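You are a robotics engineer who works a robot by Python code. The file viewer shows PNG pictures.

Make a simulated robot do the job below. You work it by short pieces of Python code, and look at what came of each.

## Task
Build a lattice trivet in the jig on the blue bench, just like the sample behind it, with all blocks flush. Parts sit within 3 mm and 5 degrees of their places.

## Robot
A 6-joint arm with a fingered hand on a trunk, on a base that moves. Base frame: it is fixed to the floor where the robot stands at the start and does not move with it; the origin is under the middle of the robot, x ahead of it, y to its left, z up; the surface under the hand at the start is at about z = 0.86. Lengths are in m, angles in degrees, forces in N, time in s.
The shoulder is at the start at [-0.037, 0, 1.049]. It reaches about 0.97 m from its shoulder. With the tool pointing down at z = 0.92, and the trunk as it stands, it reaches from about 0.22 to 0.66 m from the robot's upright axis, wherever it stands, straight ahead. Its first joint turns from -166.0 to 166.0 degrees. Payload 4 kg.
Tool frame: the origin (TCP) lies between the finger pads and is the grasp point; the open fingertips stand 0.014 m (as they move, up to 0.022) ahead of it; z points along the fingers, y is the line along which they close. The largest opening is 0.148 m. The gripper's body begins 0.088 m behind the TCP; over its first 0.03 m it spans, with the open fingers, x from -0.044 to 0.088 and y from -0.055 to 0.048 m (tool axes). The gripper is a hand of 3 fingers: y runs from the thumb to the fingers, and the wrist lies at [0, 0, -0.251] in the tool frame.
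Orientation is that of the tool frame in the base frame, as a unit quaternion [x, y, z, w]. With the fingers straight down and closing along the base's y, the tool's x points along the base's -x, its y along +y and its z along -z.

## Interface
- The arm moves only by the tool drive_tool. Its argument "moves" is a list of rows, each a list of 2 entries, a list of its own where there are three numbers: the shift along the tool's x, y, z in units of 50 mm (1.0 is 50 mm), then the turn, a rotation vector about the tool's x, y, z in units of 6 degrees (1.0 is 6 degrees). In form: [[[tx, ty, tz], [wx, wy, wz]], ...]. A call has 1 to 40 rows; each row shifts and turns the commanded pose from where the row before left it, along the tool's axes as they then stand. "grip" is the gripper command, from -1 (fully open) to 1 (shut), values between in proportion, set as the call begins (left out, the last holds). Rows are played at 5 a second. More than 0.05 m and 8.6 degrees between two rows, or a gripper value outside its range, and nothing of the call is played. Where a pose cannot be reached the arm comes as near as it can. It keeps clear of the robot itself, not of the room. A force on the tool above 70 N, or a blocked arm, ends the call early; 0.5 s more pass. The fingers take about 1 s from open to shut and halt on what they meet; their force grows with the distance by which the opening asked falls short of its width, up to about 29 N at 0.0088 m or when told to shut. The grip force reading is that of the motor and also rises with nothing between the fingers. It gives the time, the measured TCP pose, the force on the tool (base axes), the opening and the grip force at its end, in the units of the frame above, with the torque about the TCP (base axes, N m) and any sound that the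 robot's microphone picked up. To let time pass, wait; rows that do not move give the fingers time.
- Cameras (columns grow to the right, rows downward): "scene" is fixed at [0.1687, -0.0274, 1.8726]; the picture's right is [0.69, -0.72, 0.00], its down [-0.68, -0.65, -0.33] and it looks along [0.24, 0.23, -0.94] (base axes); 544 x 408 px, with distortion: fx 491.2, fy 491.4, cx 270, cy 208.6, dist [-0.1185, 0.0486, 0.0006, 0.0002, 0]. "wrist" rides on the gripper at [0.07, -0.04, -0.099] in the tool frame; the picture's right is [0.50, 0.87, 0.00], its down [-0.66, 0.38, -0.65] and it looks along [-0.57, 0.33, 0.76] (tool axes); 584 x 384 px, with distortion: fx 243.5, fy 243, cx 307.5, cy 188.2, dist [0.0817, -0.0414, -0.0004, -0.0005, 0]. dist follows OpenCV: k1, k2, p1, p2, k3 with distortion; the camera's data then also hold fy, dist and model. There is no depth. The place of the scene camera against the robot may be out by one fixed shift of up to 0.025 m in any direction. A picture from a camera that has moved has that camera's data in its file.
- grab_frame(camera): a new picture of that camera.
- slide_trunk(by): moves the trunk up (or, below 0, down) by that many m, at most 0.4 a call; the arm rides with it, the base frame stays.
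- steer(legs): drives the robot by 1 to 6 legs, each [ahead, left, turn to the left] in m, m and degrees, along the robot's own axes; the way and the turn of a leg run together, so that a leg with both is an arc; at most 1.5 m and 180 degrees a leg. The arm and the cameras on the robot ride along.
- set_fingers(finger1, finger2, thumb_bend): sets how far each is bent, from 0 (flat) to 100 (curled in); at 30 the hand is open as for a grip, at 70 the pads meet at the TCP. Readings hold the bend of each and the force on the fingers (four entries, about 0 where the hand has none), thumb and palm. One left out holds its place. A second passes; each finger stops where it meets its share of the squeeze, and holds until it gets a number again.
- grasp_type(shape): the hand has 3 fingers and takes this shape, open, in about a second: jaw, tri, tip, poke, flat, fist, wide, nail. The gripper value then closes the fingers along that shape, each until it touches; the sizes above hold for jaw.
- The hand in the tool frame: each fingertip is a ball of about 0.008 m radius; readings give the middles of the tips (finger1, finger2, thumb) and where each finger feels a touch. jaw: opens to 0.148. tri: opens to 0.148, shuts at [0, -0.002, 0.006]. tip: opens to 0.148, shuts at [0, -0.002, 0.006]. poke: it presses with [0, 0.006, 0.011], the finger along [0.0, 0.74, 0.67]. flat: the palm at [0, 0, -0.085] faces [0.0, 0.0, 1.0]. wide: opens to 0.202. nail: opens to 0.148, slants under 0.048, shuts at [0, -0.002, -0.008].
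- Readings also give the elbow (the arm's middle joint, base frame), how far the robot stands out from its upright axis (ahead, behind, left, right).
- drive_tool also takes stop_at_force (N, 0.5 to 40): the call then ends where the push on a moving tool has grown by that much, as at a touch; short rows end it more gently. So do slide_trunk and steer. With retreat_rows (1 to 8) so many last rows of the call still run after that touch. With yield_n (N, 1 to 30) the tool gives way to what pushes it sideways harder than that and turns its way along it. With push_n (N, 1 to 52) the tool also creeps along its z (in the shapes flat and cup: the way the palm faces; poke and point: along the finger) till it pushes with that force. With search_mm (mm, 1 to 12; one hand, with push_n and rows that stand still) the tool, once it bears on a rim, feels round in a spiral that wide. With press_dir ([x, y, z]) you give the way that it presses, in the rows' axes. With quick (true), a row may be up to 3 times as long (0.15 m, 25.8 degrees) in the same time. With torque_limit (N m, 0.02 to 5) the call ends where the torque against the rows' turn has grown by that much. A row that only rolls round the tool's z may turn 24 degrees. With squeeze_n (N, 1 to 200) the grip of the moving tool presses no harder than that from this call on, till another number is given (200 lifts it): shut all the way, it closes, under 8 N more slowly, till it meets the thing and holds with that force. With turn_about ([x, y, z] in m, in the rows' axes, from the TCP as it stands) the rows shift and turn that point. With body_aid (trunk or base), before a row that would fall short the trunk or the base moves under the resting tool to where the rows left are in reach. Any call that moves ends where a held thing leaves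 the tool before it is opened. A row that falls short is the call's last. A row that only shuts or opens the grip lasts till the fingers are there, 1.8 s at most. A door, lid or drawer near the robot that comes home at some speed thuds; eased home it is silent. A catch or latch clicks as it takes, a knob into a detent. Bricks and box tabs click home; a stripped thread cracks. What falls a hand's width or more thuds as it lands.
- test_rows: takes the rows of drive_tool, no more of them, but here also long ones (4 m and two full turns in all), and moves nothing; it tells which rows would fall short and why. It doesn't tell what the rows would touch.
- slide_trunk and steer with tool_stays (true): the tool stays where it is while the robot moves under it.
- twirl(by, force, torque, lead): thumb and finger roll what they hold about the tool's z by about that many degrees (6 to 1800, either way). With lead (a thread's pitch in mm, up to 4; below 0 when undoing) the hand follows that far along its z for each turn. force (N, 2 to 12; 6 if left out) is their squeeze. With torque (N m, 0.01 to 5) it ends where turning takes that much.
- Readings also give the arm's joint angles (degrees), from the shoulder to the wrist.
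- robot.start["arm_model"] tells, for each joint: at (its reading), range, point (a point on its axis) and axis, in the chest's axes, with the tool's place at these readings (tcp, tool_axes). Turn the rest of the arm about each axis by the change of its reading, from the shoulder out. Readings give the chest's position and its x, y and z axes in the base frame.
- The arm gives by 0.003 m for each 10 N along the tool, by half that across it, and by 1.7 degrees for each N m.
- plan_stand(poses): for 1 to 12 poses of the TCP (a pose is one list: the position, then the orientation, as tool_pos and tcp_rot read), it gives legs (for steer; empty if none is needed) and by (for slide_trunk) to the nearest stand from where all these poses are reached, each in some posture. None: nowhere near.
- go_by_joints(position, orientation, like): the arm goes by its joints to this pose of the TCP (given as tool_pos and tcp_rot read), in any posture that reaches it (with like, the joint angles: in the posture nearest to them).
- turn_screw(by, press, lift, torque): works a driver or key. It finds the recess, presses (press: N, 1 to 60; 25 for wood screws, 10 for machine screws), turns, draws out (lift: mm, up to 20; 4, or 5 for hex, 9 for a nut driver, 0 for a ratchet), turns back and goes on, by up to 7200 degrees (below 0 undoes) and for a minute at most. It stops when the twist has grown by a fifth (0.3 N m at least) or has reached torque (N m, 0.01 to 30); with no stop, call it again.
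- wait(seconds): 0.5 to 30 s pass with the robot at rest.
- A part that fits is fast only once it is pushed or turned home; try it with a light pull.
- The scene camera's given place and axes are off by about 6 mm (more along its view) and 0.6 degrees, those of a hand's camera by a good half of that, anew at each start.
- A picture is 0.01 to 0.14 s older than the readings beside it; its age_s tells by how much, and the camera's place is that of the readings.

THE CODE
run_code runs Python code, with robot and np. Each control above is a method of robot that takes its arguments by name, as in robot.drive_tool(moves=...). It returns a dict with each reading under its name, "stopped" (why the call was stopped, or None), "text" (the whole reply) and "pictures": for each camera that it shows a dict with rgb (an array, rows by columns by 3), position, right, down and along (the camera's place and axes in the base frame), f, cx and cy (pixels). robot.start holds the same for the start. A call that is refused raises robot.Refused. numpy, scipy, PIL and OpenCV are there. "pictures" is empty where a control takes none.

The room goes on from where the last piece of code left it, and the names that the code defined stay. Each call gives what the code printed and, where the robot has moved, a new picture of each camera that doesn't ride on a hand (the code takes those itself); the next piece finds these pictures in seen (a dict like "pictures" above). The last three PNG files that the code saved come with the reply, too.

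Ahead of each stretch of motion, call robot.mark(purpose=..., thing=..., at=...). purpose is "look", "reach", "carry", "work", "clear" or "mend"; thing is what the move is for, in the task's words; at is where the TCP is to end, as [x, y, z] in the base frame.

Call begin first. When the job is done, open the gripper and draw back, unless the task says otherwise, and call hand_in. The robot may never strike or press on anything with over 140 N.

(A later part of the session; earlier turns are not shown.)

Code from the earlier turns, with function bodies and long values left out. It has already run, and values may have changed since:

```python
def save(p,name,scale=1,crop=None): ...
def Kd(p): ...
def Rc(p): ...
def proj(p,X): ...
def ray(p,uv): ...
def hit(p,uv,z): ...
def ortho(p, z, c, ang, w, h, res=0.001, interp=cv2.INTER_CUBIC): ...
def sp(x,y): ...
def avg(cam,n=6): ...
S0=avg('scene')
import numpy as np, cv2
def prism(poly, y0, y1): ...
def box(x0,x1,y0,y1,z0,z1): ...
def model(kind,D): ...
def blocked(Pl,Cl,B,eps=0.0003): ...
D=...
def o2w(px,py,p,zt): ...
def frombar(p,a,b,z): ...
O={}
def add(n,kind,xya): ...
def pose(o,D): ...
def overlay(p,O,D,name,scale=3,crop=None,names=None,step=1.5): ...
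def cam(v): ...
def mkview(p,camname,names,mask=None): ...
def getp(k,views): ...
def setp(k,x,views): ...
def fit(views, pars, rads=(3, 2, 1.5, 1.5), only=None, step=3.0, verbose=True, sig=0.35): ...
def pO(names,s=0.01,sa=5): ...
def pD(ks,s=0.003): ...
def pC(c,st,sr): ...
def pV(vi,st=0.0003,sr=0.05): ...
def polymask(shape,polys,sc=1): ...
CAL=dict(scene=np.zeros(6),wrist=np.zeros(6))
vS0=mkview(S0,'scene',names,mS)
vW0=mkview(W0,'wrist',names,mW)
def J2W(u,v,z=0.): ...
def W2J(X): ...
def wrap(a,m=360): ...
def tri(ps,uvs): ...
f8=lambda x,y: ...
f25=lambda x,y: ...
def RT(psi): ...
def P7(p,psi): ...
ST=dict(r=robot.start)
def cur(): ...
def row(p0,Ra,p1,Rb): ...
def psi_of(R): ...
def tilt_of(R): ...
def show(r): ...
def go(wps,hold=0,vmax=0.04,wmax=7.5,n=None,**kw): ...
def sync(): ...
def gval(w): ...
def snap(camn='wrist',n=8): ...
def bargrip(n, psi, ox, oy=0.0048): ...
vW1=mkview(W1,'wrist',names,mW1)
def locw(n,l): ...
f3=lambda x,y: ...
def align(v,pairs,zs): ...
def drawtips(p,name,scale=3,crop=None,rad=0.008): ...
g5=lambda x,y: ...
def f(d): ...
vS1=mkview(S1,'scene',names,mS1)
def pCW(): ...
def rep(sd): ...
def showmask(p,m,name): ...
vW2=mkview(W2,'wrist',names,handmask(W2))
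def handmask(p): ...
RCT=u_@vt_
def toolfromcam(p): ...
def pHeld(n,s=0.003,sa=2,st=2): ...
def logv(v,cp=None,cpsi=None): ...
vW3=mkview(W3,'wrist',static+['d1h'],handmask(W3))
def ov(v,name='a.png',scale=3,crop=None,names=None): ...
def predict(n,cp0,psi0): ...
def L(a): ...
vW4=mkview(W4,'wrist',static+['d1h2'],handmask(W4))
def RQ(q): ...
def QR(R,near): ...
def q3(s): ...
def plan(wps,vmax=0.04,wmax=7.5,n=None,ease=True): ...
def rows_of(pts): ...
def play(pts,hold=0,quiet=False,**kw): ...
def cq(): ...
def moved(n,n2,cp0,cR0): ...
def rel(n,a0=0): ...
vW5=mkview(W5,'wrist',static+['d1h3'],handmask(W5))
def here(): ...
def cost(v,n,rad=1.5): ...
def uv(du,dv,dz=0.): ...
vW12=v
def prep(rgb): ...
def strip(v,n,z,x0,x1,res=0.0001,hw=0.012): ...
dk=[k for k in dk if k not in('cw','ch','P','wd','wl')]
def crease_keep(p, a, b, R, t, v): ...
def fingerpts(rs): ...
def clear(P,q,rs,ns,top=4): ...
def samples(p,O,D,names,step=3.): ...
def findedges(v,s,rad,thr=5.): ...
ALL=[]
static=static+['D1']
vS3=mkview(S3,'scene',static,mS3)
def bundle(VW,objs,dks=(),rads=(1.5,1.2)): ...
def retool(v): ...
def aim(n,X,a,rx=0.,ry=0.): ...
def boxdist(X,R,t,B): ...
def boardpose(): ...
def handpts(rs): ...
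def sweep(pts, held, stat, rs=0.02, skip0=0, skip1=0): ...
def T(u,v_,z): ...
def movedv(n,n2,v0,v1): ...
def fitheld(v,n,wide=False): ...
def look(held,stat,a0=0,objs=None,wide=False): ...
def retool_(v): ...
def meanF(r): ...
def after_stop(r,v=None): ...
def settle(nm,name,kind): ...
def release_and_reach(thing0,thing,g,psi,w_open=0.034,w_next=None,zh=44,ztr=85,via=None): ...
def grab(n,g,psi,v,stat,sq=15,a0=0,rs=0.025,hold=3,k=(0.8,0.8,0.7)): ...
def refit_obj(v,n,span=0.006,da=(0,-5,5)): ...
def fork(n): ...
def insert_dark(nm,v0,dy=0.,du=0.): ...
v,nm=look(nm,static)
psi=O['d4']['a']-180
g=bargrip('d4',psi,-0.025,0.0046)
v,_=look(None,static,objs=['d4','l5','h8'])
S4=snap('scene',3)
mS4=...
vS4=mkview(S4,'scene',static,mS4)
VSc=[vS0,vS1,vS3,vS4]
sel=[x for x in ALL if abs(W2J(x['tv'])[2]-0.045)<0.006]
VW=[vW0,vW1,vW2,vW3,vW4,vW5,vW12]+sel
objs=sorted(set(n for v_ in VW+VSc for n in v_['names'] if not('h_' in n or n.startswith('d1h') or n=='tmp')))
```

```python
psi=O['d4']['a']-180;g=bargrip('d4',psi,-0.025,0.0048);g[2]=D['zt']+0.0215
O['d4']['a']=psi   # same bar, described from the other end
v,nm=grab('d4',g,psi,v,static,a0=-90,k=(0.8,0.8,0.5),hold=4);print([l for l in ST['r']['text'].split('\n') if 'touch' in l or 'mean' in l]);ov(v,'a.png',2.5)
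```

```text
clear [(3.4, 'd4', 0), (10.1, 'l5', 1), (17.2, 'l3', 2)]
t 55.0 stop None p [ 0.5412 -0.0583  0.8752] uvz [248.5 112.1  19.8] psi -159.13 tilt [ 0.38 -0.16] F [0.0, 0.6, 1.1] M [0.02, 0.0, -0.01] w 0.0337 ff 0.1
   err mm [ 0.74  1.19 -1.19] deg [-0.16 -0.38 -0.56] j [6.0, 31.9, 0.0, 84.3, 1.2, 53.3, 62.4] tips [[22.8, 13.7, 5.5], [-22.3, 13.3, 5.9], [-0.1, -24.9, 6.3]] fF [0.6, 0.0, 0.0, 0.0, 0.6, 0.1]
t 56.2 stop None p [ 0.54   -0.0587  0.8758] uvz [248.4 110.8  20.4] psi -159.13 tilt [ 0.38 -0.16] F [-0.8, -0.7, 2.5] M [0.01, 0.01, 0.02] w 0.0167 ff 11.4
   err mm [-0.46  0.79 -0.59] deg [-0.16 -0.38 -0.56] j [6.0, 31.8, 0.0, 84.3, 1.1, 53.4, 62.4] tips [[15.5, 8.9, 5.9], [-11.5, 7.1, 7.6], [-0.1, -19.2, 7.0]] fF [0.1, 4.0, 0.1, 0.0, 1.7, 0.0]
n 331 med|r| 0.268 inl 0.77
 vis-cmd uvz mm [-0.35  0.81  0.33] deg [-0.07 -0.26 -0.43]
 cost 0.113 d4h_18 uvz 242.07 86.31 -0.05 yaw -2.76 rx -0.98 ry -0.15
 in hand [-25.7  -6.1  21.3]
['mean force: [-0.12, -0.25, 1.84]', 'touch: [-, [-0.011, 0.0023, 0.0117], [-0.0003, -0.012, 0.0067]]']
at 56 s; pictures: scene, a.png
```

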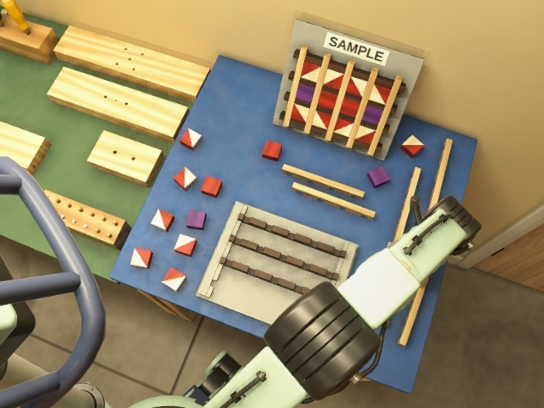

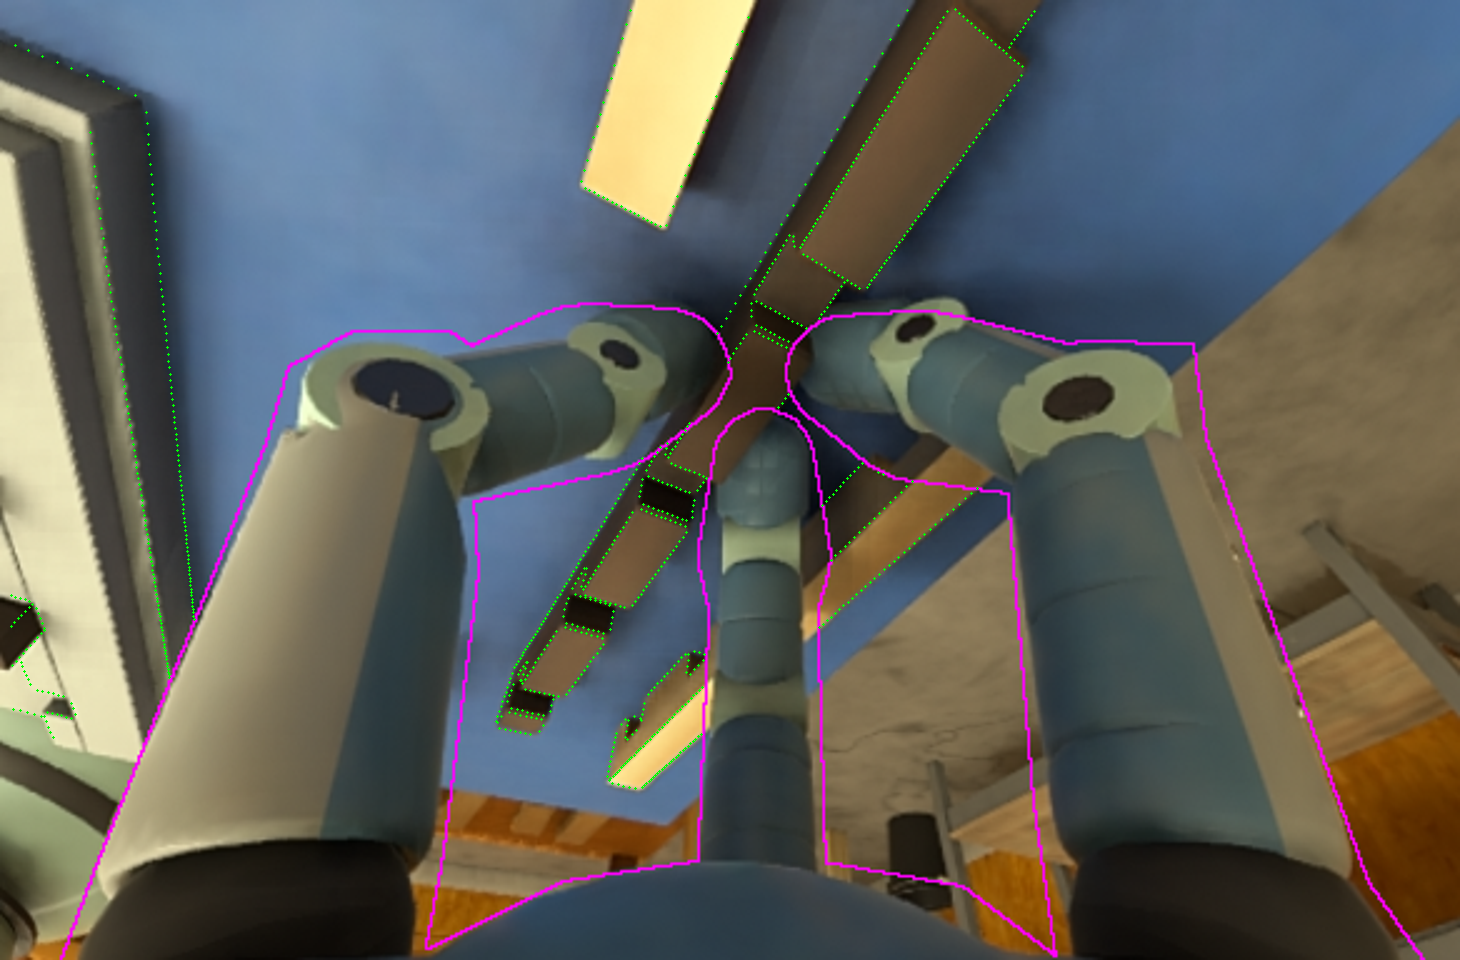

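```python
DZ=0.0065
CAL['wrist'][:3]+=RCT@np.array([0,0,-DZ]);dC=CAL['wrist'].copy();dC[3:]=0
CAL['scene'][:3]+=Rc(S0)@np.array([0,0,DZ]);D['zt']+=DZ
def pCW(): return [(('C','wrist',i),dC[i],0.0005) for i in range(3)]+[(('C','wrist',i),0.,np.radians(0.4)) for i in range(3,6)]
for x in ALL: retool_(x)
_hm=handmask
def handmask(p):
    q=dict(p);q['rd']=dict(p['rd']);q['rd']['fingertips']=(np.array(p['rd']['fingertips'])-[0,0,DZ]).tolist();return _hm(q)
def fingerpts(rs):
    out=[]
    for r_,u in zip(rs,np.array([[.866,.5,0],[-.866,.5,0],[0,-1,0]])):
        x=[0.008,0.0176,0.0254,0.0326,0.082]
        ch=[(r_,0.006,0.008),(np.interp(r_,x,[.020,.0278,.0339,.0403,.0765]),-0.0178,0.0115),(np.interp(r_,x,[.042,.0474,.0523,.0569,.0637]),-0.046,0.013),(0.035,-0.085,0.014)]
        for a,b in zip(ch[:-1],ch[1:]):
            for s in np.linspace(0,1,10):
                q=np.array(a)*(1-s)+np.array(b)*s;out.append([*(u*q[0]+[0,0,q[1]]),q[2]])
    return np.array(out)
x=[a for a in ALL if 'd3' in a['names']][-1]
print('check h1 at the stop',W2J(x['tv'])*1e3,clear(x['tv'],QR(x['Rv'],23),0.025,[n for n in O if n.startswith('h1')]),D['zt'],CAL['wrist'])
h=here();q=cq();ja=O['jig']['a'];rel(nm,-90)
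P_,q_=aim(nm,T(-0.3,-73,25.5),ja,rx=-0.5,ry=-0.2);P_=P_-uv(-0.0005,0,0.0005);u0=W2J(h[0])*1e3;u1=W2J(P_)*1e3;print(u0,u1,q,q_)
pts=plan([(T(u0[0]-1,u0[1]-2,42),q),(T(u0[0]-40,u0[1]-12,66),q+[10,0,0]),(T(110,40,72),q+[52,0,0]),(T(u1[0]+10,u1[1]+18,64),q_+[-5,0,0]),(T(u1[0],u1[1]+2.5,u1[2]+8),q_),(P_,q_)],wmax=8.3)
sw_=sweep(pts,nm,static,skip0=1,skip1=1);print(len(pts),sw_)
print(robot.test_rows(moves=rows_of(pts)[0])['text'])
```

```text
check h1 at the stop [-242.85871861  260.98105972   15.72975239] [(3.4, 'h1_old11', 0), (5.8, 'h1_old13', 0), (7.0, 'h1', 0)] 0.8618711217027902 [ 0.00163159  0.00802286  0.00582575  0.00415701 -0.00140978 -0.00129656]
d4h_18 uvz 242.07 86.31 -0.05 yaw -2.76 rx -0.98 ry -0.15
[249.27411142 110.9215165   14.52240227] [-24.74323231 -67.10880849  39.60430315] [-158.57613096    0.            0.        ] [-65.81523962   0.14257104  -0.45637247]
15 [(14.8, 'jig', 13), (15.0, 'l5', 1), (15.9, 'D3', 13), (17.2, 'l3', 1)]
every row is in reach
fingertips at the last pose, as now bent (base frame): [[0.272, 0.141, 0.893], [0.281, 0.117, 0.892], [0.253, 0.116, 0.893]]
at 56 s; pictures: scene
```

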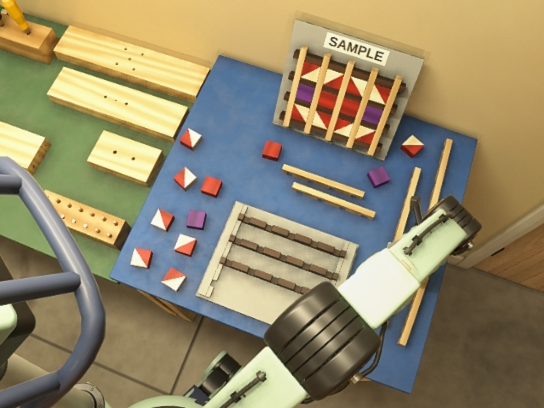

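```python
robot.mark(purpose='carry',thing='dark bar',at=L(P_-[0,0,0.013]))
pre=[(h[0]+[0,0,0.0015],q),(h[0]+[0,0,0.002],q),(h[0]+[0,0,0.003],q)]
pts=[(p_+[0,0,0.003*max(0,1-i/2)],q2) for i,(p_,q2) in enumerate(pts)]
r=play(pre+pts,hold=1)
v,nm=look(nm,static,wide=True);ov(v,'a.png',2.5)
```

```text
t 60.5 stop None p [0.2705 0.1224 0.8979] uvz [-23.2 -67.2  36. ] psi -65.66 tilt [0.82 0.43] F [-0.1, 0.1, 0.6] M [0.01, 0.0, 0.0] w 0.0162 ff 15.4
   err mm [ 0.49 -1.51 -3.58] deg [ 0.28 -0.36  0.15] j [-23.3, 0.0, 0.0, 135.7, -7.1, 34.1, 4.6] tips [[6.7, 7.1, 2.9], [-4.3, 6.6, 3.6], [-0.1, -16.6, 4.6]] fF [0.1, 14.9, 0.0, 0.0, 14.3, 0.0]
n 1316 med|r| 0.167 inl 0.9
 vis-cmd uvz mm [-0.94  0.95 -2.57] deg [ 0.29 -0.39  0.11]
 cost 0.132 d4h_19 uvz -0.69 -69.37 23.50 yaw 2.33 rx 4.24 ry 0.88
 in hand [-24.9  -4.1  13.5]
at 60 s; pictures: scene, a.png
```

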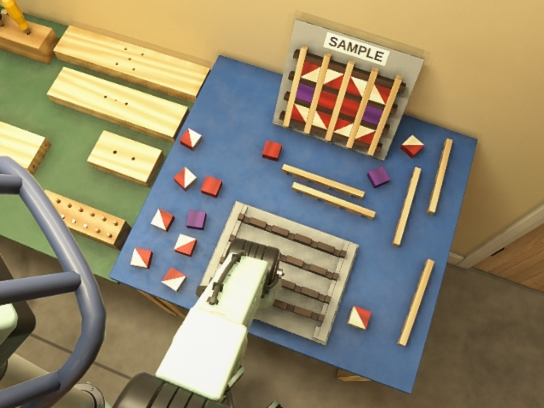

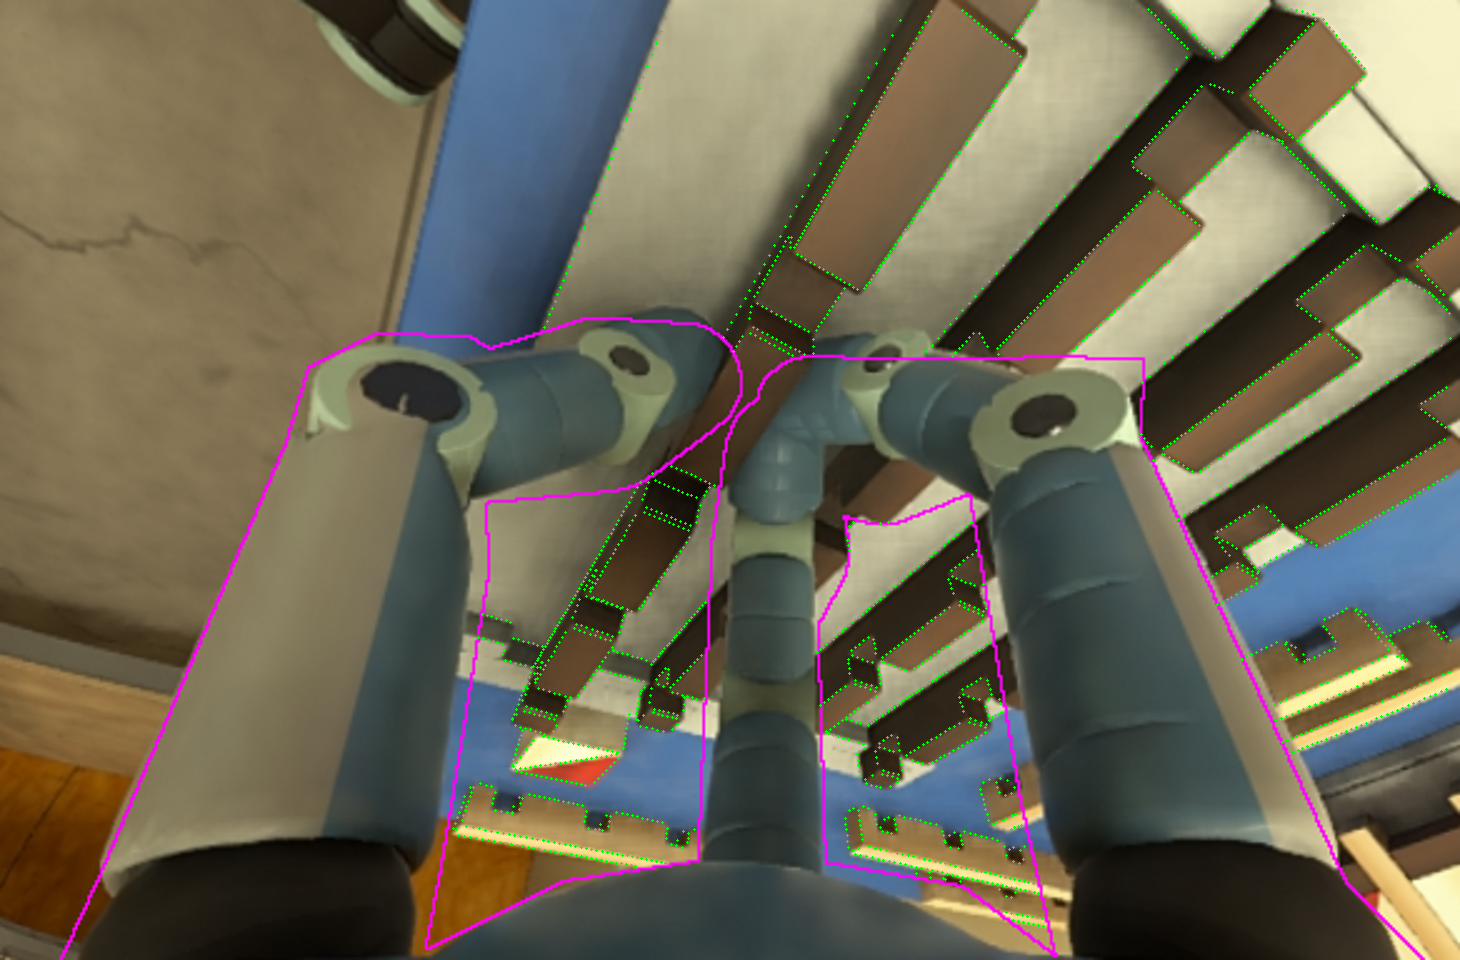

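```python
r=go([aim(nm,T(-0.3,-73.2,22.9),ja,rx=3.5,ry=0.3)],n=2,hold=1)
v,nm=look(nm,static)
o=O[nm];e=W2J([o['x'],o['y'],0])*1e3
if abs(wrap(o['a']-ja))<0.8 and abs(e[0])<2 and -75<e[1]<-71.5:
    r=insert_dark(nm,-75)
    v,nm=look(nm,static)
ov(v,'a.png',2.5)
```

```text
t 61.2 stop None p [0.2683 0.1219 0.8978] uvz [-23.6 -69.5  35.9] psi -68.14 tilt [ 0.44 -0.58] F [0.0, 0.2, -0.7] M [0.01, -0.02, 0.0] w 0.0162 ff 15.0
   err mm [ 0.6  -0.67 -2.79] deg [ 0.12 -0.44 -0.01] j [-24.0, 0.2, 0.0, 135.7, -8.6, 34.8, 8.8] tips [[6.7, 7.1, 2.9], [-4.3, 6.6, 3.6], [-0.1, -16.6, 4.6]] fF [0.0, 14.8, 0.1, 0.0, 14.3, 0.0]
n 1239 med|r| 0.161 inl 0.91
 vis-cmd uvz mm [-1.27  0.33 -2.85] deg [ 0.08 -0.42  0.1 ]
 cost 0.133 d4h_20 uvz -0.66 -73.84 22.69 yaw -0.02 rx 3.45 ry 0.14
 in hand [-24.9  -4.1  13.5]
t 63.7 stop stopped in row 10: the force on the tool changed by as much as was asked; the commanded pose now lies on the row's line, as far along as the tool got p [0.268  0.1205 0.889 ] uvz [-22.4 -70.3  27.1] psi -68.25 tilt [-2.17 -1.57] F [-0.3, 0.8, 0.4] M [0.03, 0.0, 0.04] w 0.0161 ff 14.7
   err mm [ 0.52 -0.95 -0.38] deg [ 0.19 -0.25 -0.14] j [-23.4, 2.5, 0.0, 134.2, -7.6, 36.6, 7.6] tips [[6.7, 7.1, 2.9], [-4.3, 6.6, 3.6], [-0.1, -16.6, 4.6]] fF [0.0, 0.1, 0.1, 0.1, 14.9, 0.0]
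clock: 63.7
tool_pos: [0.268, 0.1205, 0.889]
tcp_rot: [0.561, 0.828, -0.022, -0.008]
wrist_force: [-0.3, 0.8, 0.4]
moment: [0.03, 0.0, 0.04]
gripper_width: 0.0161
finger_force: 14.7
shape: jaw
bend: [71.0, 71.0, 65.0]
finger forces: [0.0, 0.1, 0.1, 0.1, 14.9, 0.0]
fingertips: [[0.0067, 0.0071, 0.0029], [-0.0043, 0.0066, 0.0036], [-0.0001, -0.0166, 0.0046]]
touch: [-, -, [0.0, -0.0118, 0.0054]]
joint angles: [-23.4, 2.5, 0.0, 134.2, -7.6, 36.6, 7.6]
elbow: [0.0783, 0.0196, 1.405]
joints allow a turn about the tool's z of: [160.0, -180.0]
trunk travel left (down, up): [-0.2, 0.117]
robot x, y, heading: [0.0004, 0.0035, -0.1]
stands out: [0.337, 0.309, 0.344, 0.26]
chest position: [-0.066, 0.0009, 1.0533]
chest axes: [[0.9839, 0.0, -0.1789], [0.0, 1.0, 0.0], [0.1789, 0.0, 0.9839]]
stopped in row 10: the force on the tool changed by as much as was asked; the commanded pose now lies on the row's line, as far along as the tool got
n 1168 med|r| 0.17 inl 0.9
 vis-cmd uvz mm [-1.18  0.56  1.23] deg [ 0.41 -0.29 -0.07]
 cost 0.112 d4h_21 uvz -0.00 -74.95 15.36 yaw 0.02 rx 0.68 ry 1.52
 in hand [-24.6  -4.1  13.8]
at 64 s; pictures: scene, a.png
```

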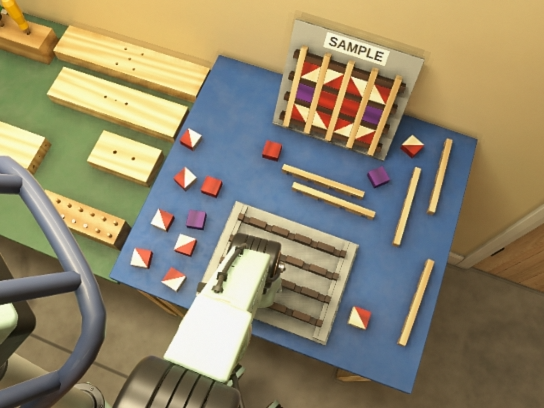

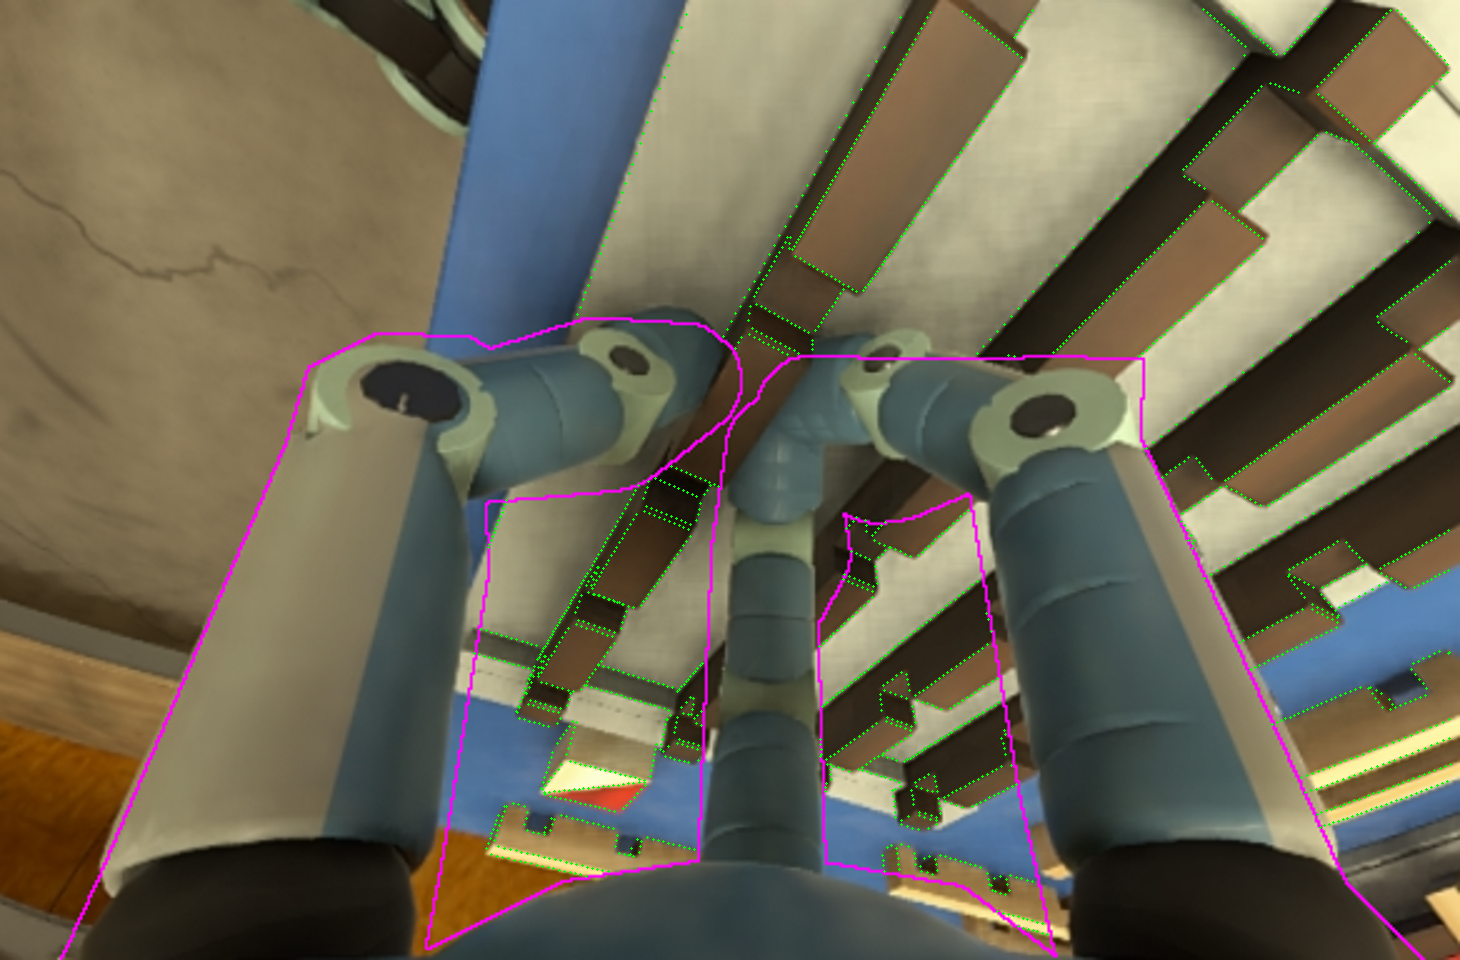

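```python
ST['cp']=ST['cp']+[0,0,0.003];v['cp']=ST['cp'].copy();retool_(v)
pts=[aim(nm,T(0.15,-75,z),ja,rx=0.6,ry=ry) for z,ry in[(13.8,1.2),(12.4,1.0),(11.5,1.0)]]
r=play(pts,hold=1,stop_at_force=8)
v,nm=look(nm,static);ov(v,'a.png',2.5)
```

```text
t 64.7 stop None p [0.2685 0.1214 0.8862] uvz [-23.  -69.5  24.3] psi -68.17 tilt [-2.14 -2.15] F [0.2, -0.4, -0.9] M [0.0, -0.04, -0.04] w 0.0161 ff 15.2
   err mm [ 1.03 -0.03 -2.1 ] deg [ 0.12 -0.14 -0.01] j [-24.0, 3.2, 0.0, 134.1, -8.8, 36.4, 9.2] tips [[6.7, 7.1, 2.9], [-4.3, 6.6, 3.6], [-0.1, -16.6, 4.6]] fF [0.0, 0.0, 0.0, 0.0, 15.0, 0.0]
n 1145 med|r| 0.169 inl 0.9
 vis-cmd uvz mm [-1.52  0.85 -1.2 ] deg [ 0.19 -0.16 -0.03]
 cost 0.105 d4h_22 uvz -0.08 -74.83 12.41 yaw -0.03 rx 0.23 ry 0.16
 in hand [-24.7  -4.2  13.5]
at 65 s; pictures: scene, a.png
```

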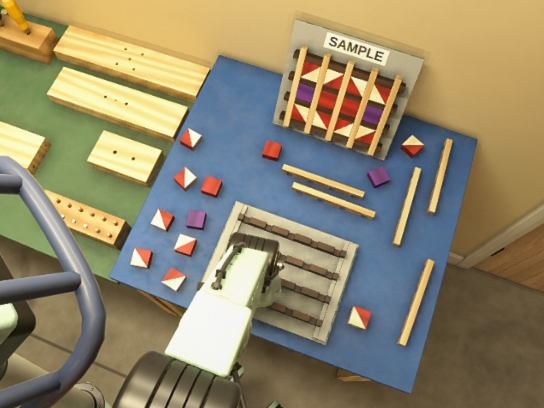

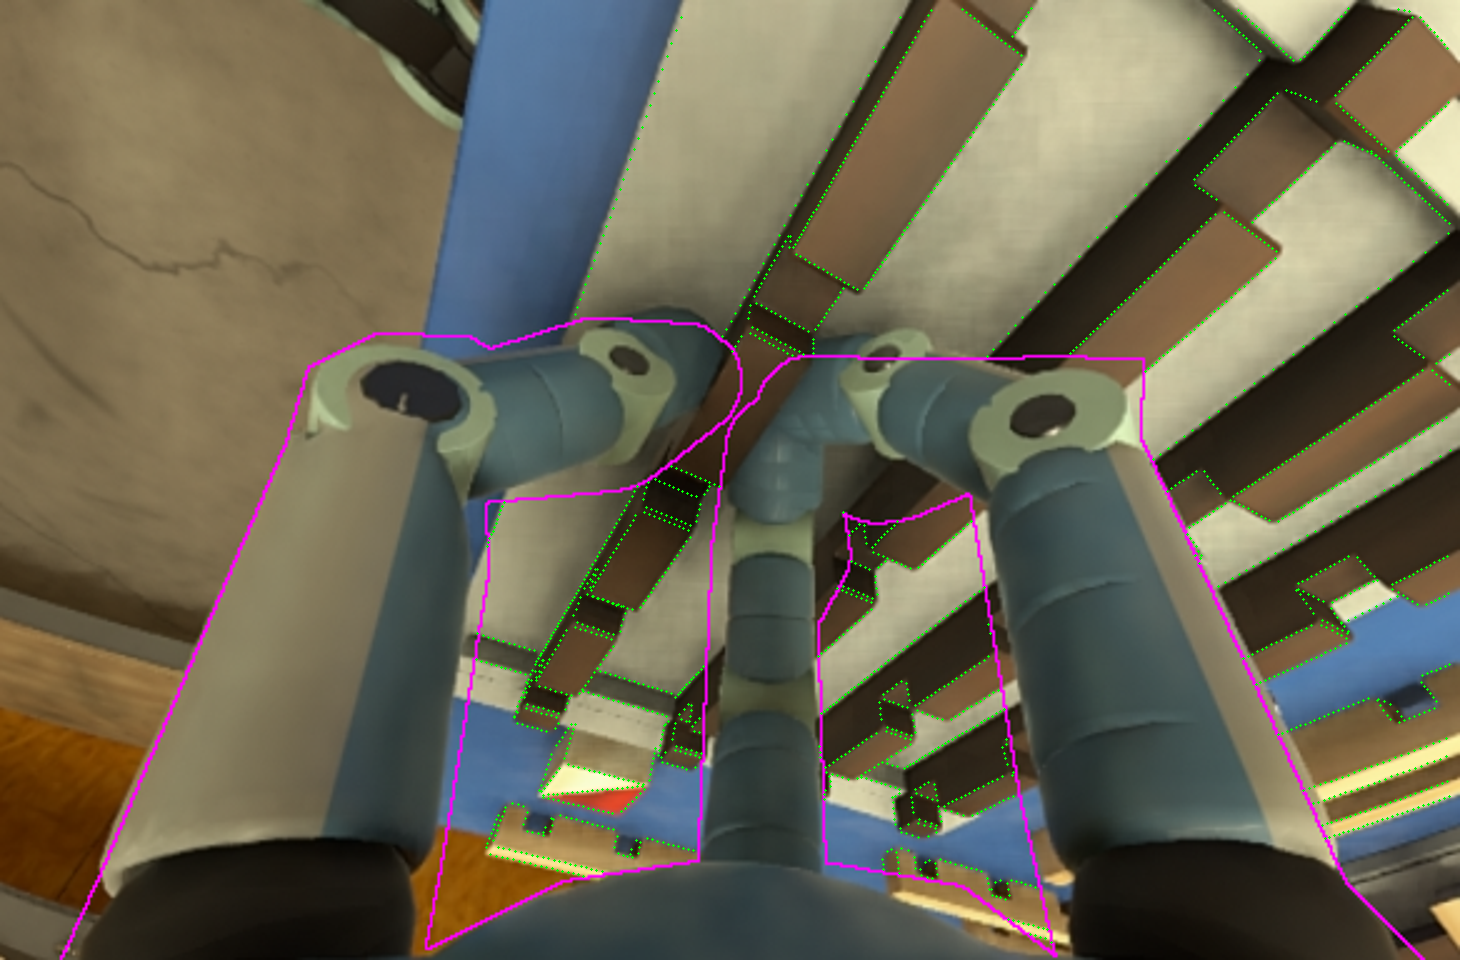

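```python
settle(nm,'D4','dark')
def release_and_reach(thing0,thing,g,psi,w_open=0.034,w_next=None,zh=44,ztr=75,via=None,rel_=True,up=24,hold=1):
    h=here();q=cq();u0=W2J(h[0])*1e3;u1=W2J(g)*1e3
    if rel_:
        robot.mark(purpose='clear',thing=thing0,at=L(h[0]+[0,0,0.03]))
        play([],hold=2,grip=gval(w_open),quiet=True)
    robot.mark(purpose='reach',thing=thing,at=L(g))
    d=(u1-u0)[:2];n_=np.linalg.norm(d);e=d/n_;qn=q3(psi)
    wps=[(T(u0[0],u0[1],min(u0[2]+up,ztr-12)),q),(T(*(u0[:2]+e*min(30,n_*.25)),ztr-6),q+(qn-q)*0.15),(T(*(u1[:2]-e*min(30,n_*.25)),ztr-6),q+(qn-q)*0.9),(T(u1[0],u1[1],zh+10),qn),(T(u1[0],u1[1],zh),qn)]
    if u0[2]>ztr-20: wps=wps[1:]
    if via: wps.insert(-3,via)
    pts=plan(wps,wmax=8.3);print(len(pts),sweep(pts,None,static,rs=(w_next or w_open)/2+0.008,skip0=2))
    return play(pts,hold=hold,**({} if w_next in(None,w_open) and rel_ else dict(grip=gval(w_next or w_open))))
psi=O['l1']['a'];g=bargrip('l1',psi,0,0.0046);g[2]=D['zt']+0.0205
print(clear(g,psi,0.023,static))
r=release_and_reach('dark bar','light bar',g,psi,w_open=0.030,zh=40)
v,_=look(None,static,objs=['l1','l2']);ov(v,'a.png',2.5)
```

```text
[(1.2, 'l2', 0), (1.6, 'l1', 1), (42.8, 'jig', 2), (52.8, 'p2', 1)]
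11 [(9.2, 'l1', 10), (10.4, 'l2', 10), (16.1, 'D4', 2), (18.4, 'D3', 2)]
t 68.8 stop None p [0.5401 0.1461 0.9   ] uvz [ 59.7 190.4  38.1] psi -68.08 tilt [0.16 0.03] F [-0.2, -0.4, -0.5] M [-0.02, 0.02, -0.01] w 0.0304 ff 0.1
   err mm [ 2.07 -2.11 -1.87] deg [ 0.03 -0.16  0.23] j [-15.0, 32.2, 0.0, 79.4, -3.1, 58.2, -5.4] tips [[20.3, 11.7, 6.0], [-20.3, 10.5, 4.7], [-0.2, -22.5, 6.5]] fF [0.1, 0.0, 0.1, 0.0, 0.0, 0.0]
n 1156 med|r| 0.2 inl 0.91
 vis-cmd uvz mm [ 0.67  0.44 -0.69] deg [ 0.05 -0.18  0.08]
l1 uvz 56.76 184.74 0.00 yaw -1.16 rx 0 ry 0
l2 uvz 21.70 219.21 0.00 yaw -0.0 rx 0 ry 0
at 69 s; pictures: scene, a.png
```

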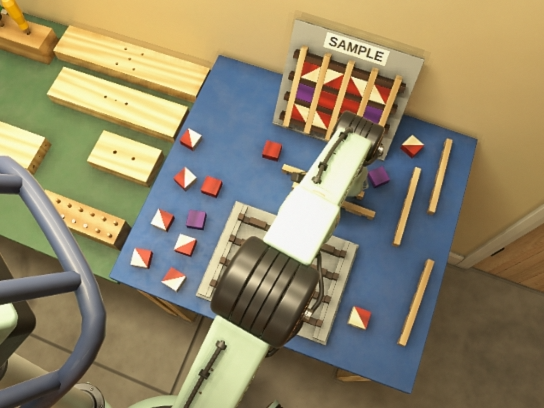

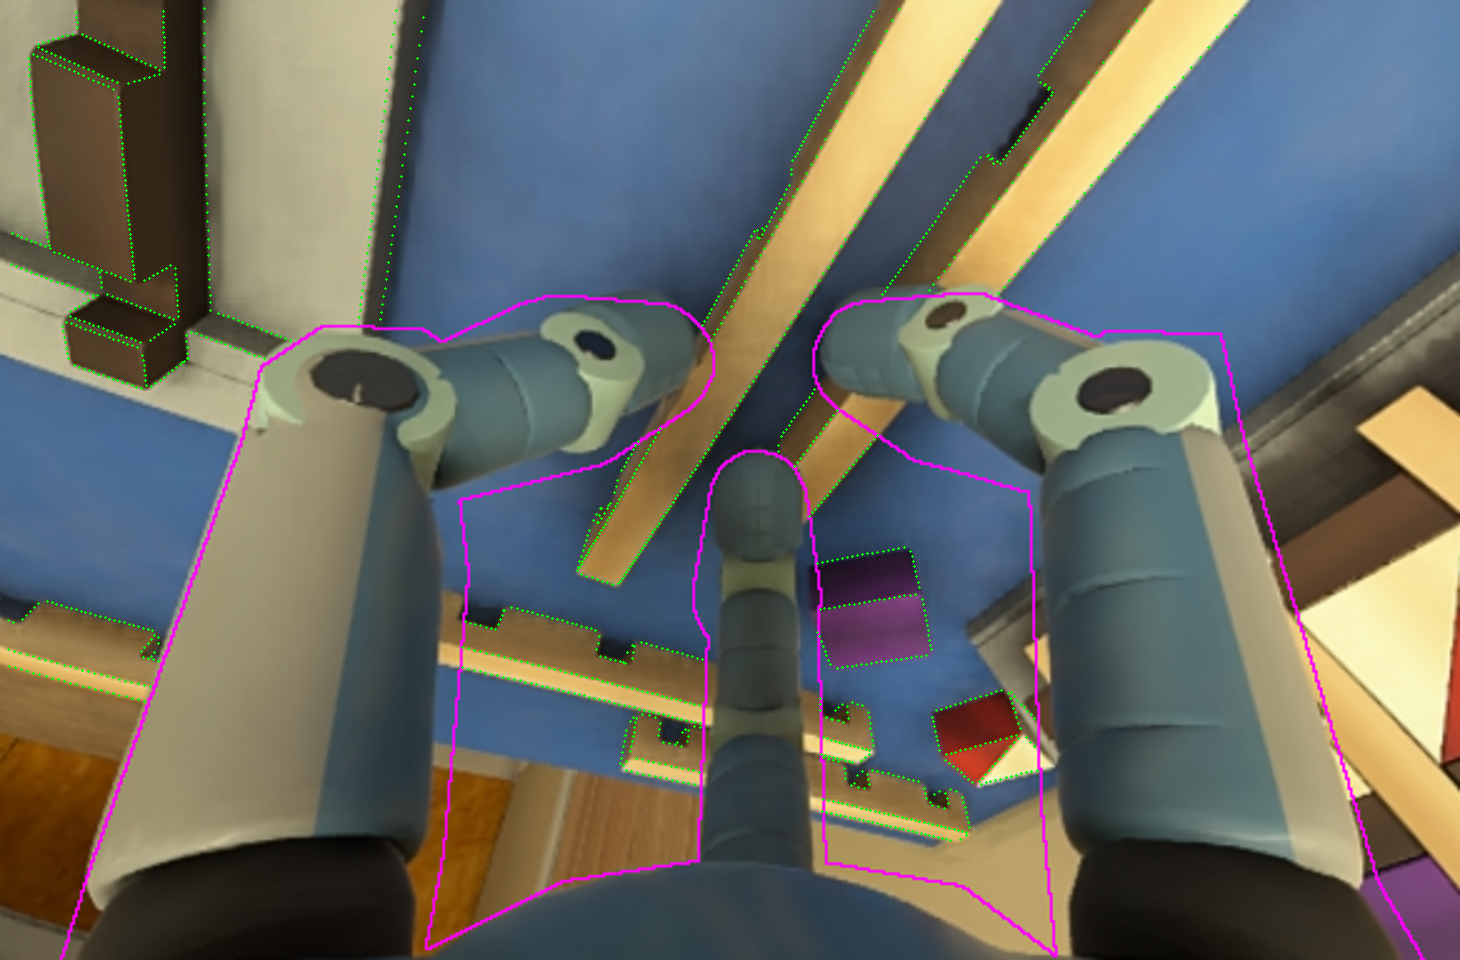

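```python
def grab(n,g,psi,v,stat,sq=15,a0=0,rs=0.025,hold=5,k=(0.8,0.8,0.7),f=4,check=()):
    tgt=np.array(g)-v['err']*k
    print('clear',clear(np.array(g),psi,rs,stat,3))
    h=here();q=q3(psi)
    r=play([((h[0]*[0.3,0.3,0.8]+tgt*[0.7,0.7,0.2]),q),((h[0]*[0,0,0.45]+tgt*[1,1,0.55]),q),((h[0]*[0,0,0.12]+tgt*[1,1,0.88]),q),(tgt,q)],stop_at_force=f)
    if r['stopped']:
        v,_=look(None,stat);return v,None
    r=play([],hold=hold,grip=1,squeeze_n=sq);print([l for l in r['text'].split('\n') if 'touch' in l or 'mean' in l])
    O[n+'h']=dict(O[n],rx=0.,ry=0.);stat.remove(n)
    return look(n+'h',stat,a0=a0,wide=True,objs=list(check))
psi=O['l1']['a'];g=bargrip('l1',psi,0,0.0046);g[2]=D['zt']+0.0202
v,nm=grab('l1',g,psi,v,static,rs=0.023,check=['l2']);ov(v,'a.png',2.5)
```

```text
clear [(1.0, 'l2', 0), (1.6, 'l1', 0), (42.7, 'jig', 2)]
t 70.2 stop None p [0.538  0.1474 0.883 ] uvz [ 57.7 189.   21.1] psi -68.08 tilt [0.22 0.13] F [0.0, 0.3, 0.1] M [0.01, 0.01, -0.01] w 0.0304 ff 0.0
   err mm [ 0.51 -1.24  0.45] deg [ 0.13 -0.22  0.24] j [-15.0, 33.4, 0.0, 80.6, -3.2, 55.7, -5.2] tips [[20.3, 11.7, 6.0], [-20.3, 10.5, 4.7], [-0.2, -22.5, 6.5]] fF [0.2, 0.0, 0.0, 0.0, 0.0, 0.0]
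t 71.9 stop None p [0.5379 0.1474 0.8829] uvz [ 57.6 188.9  21. ] psi -68.08 tilt [0.22 0.13] F [-0.1, 0.1, 0.4] M [-0.01, -0.03, -0.01] w 0.0151 ff 14.9
   err mm [ 0.41 -1.24  0.35] deg [ 0.13 -0.22  0.24] j [-15.0, 33.4, 0.0, 80.7, -3.2, 55.7, -5.2] tips [[6.4, 6.1, 3.0], [-5.8, 6.5, 3.2], [0.3, -16.8, 5.5]] fF [11.9, 11.9, 0.1, 0.0, 15.5, 0.1]
['mean force: [0.06, -0.13, 0.16]', 'touch: [[0.0041, 0.0029, 0.0048], [-0.0036, 0.0025, 0.0053], [0.0001, -0.012, 0.0044]]']
n 811 med|r| 0.191 inl 0.92
 vis-cmd uvz mm [ 0.14  0.23 -0.62] deg [ 0.03 -0.37  0.09]
 cost 0.05 l1h_23 uvz 57.82 184.84 -0.68 yaw -2.06 rx 3.28 ry -0.81
 in hand [-1.4 -4.5 20.7]
l2 uvz 21.57 219.25 0.00 yaw 0.05 rx 0 ry 0
at 72 s; pictures: scene, a.png
```

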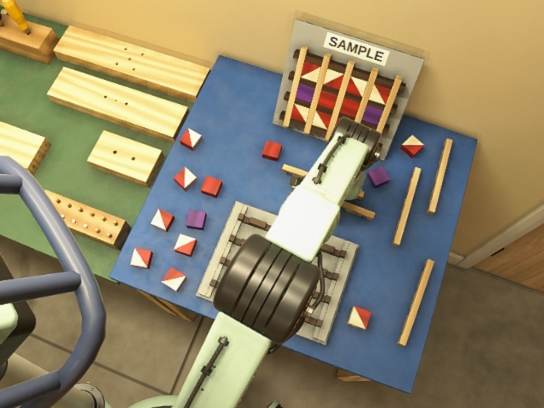

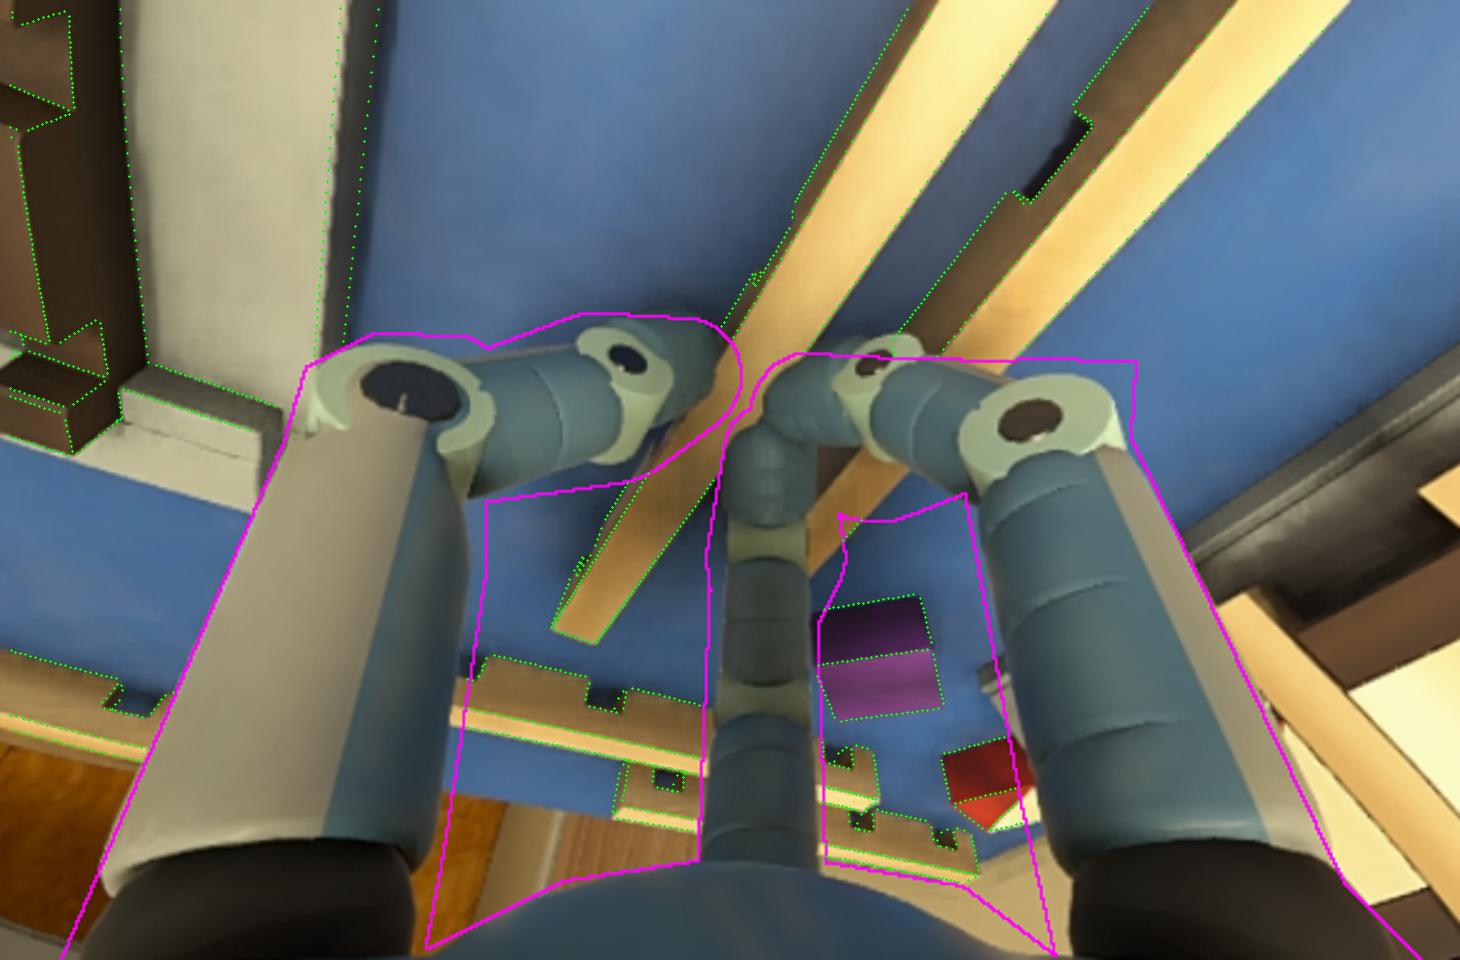

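```python
vs=[x for x in ALL if 'l1' in x['names']][-1:]+[ALL[-1]]+[x for x in ALL if x['raw']['rd']['tool_pos'][1]<0]
for x in vs: x['skip']=[n for n in x['names'] if 'h_' in n]
sd=fit(vs,pO(['l1','l2','l3','l5'],0.001,0.3)+pD(['wl','hl','nwl','ndl','Ll'],0.001)+sum([pV(i,.0008,.1) for i in range(len(vs))],[]),rads=(2,1.5,1.2));print({k[1]:(round(D[k[1]]*1e3,2),round(s*1e3,2)) for k,s in sd.items() if k[0]=='D'})
for x in vs: x['skip']=[];retool_(x)
rel('l1');fitheld(v,nm);rel(nm)
O['tmp']=dict(O[nm],dz=0.0004,ry=0.);vv=dict(v,names=[n for n in v['names'] if n!=nm]+['tmp'])
fit([vv],pO(['tmp'],0.003,1)+[(('O','tmp','rx'),None,1)],rads=(3,2,1.5,1.2),only=['tmp']);rel('tmp');print(cost(vv,'tmp',1.2),cost(v,nm,1.2))
ov(vv,'a.png',7,(200,0,440,270),['tmp'])
```

```text
n 3036 med|r| 0.16 inl 0.9
{'wl': (np.float64(12.79), np.float64(0.03)), 'hl': (np.float64(19.65), np.float64(0.05)), 'nwl': (np.float64(14.08), np.float64(0.11)), 'ndl': (np.float64(10.25), np.float64(0.09)), 'Ll': (np.float64(186.87), np.float64(0.18))}
l1 uvz 56.83 184.77 0.00 yaw -1.16 rx 0 ry 0
l1h_23 uvz 56.85 184.55 0.66 yaw -1.94 rx 3.43 ry -0.41
n 246 med|r| 0.081 inl 0.97
tmp uvz 58.13 184.59 0.40 yaw -1.82 rx 3.44 ry 0.0
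0.05335648838126455 0.03924729908798733
at 72 s; pictures: a.png
```

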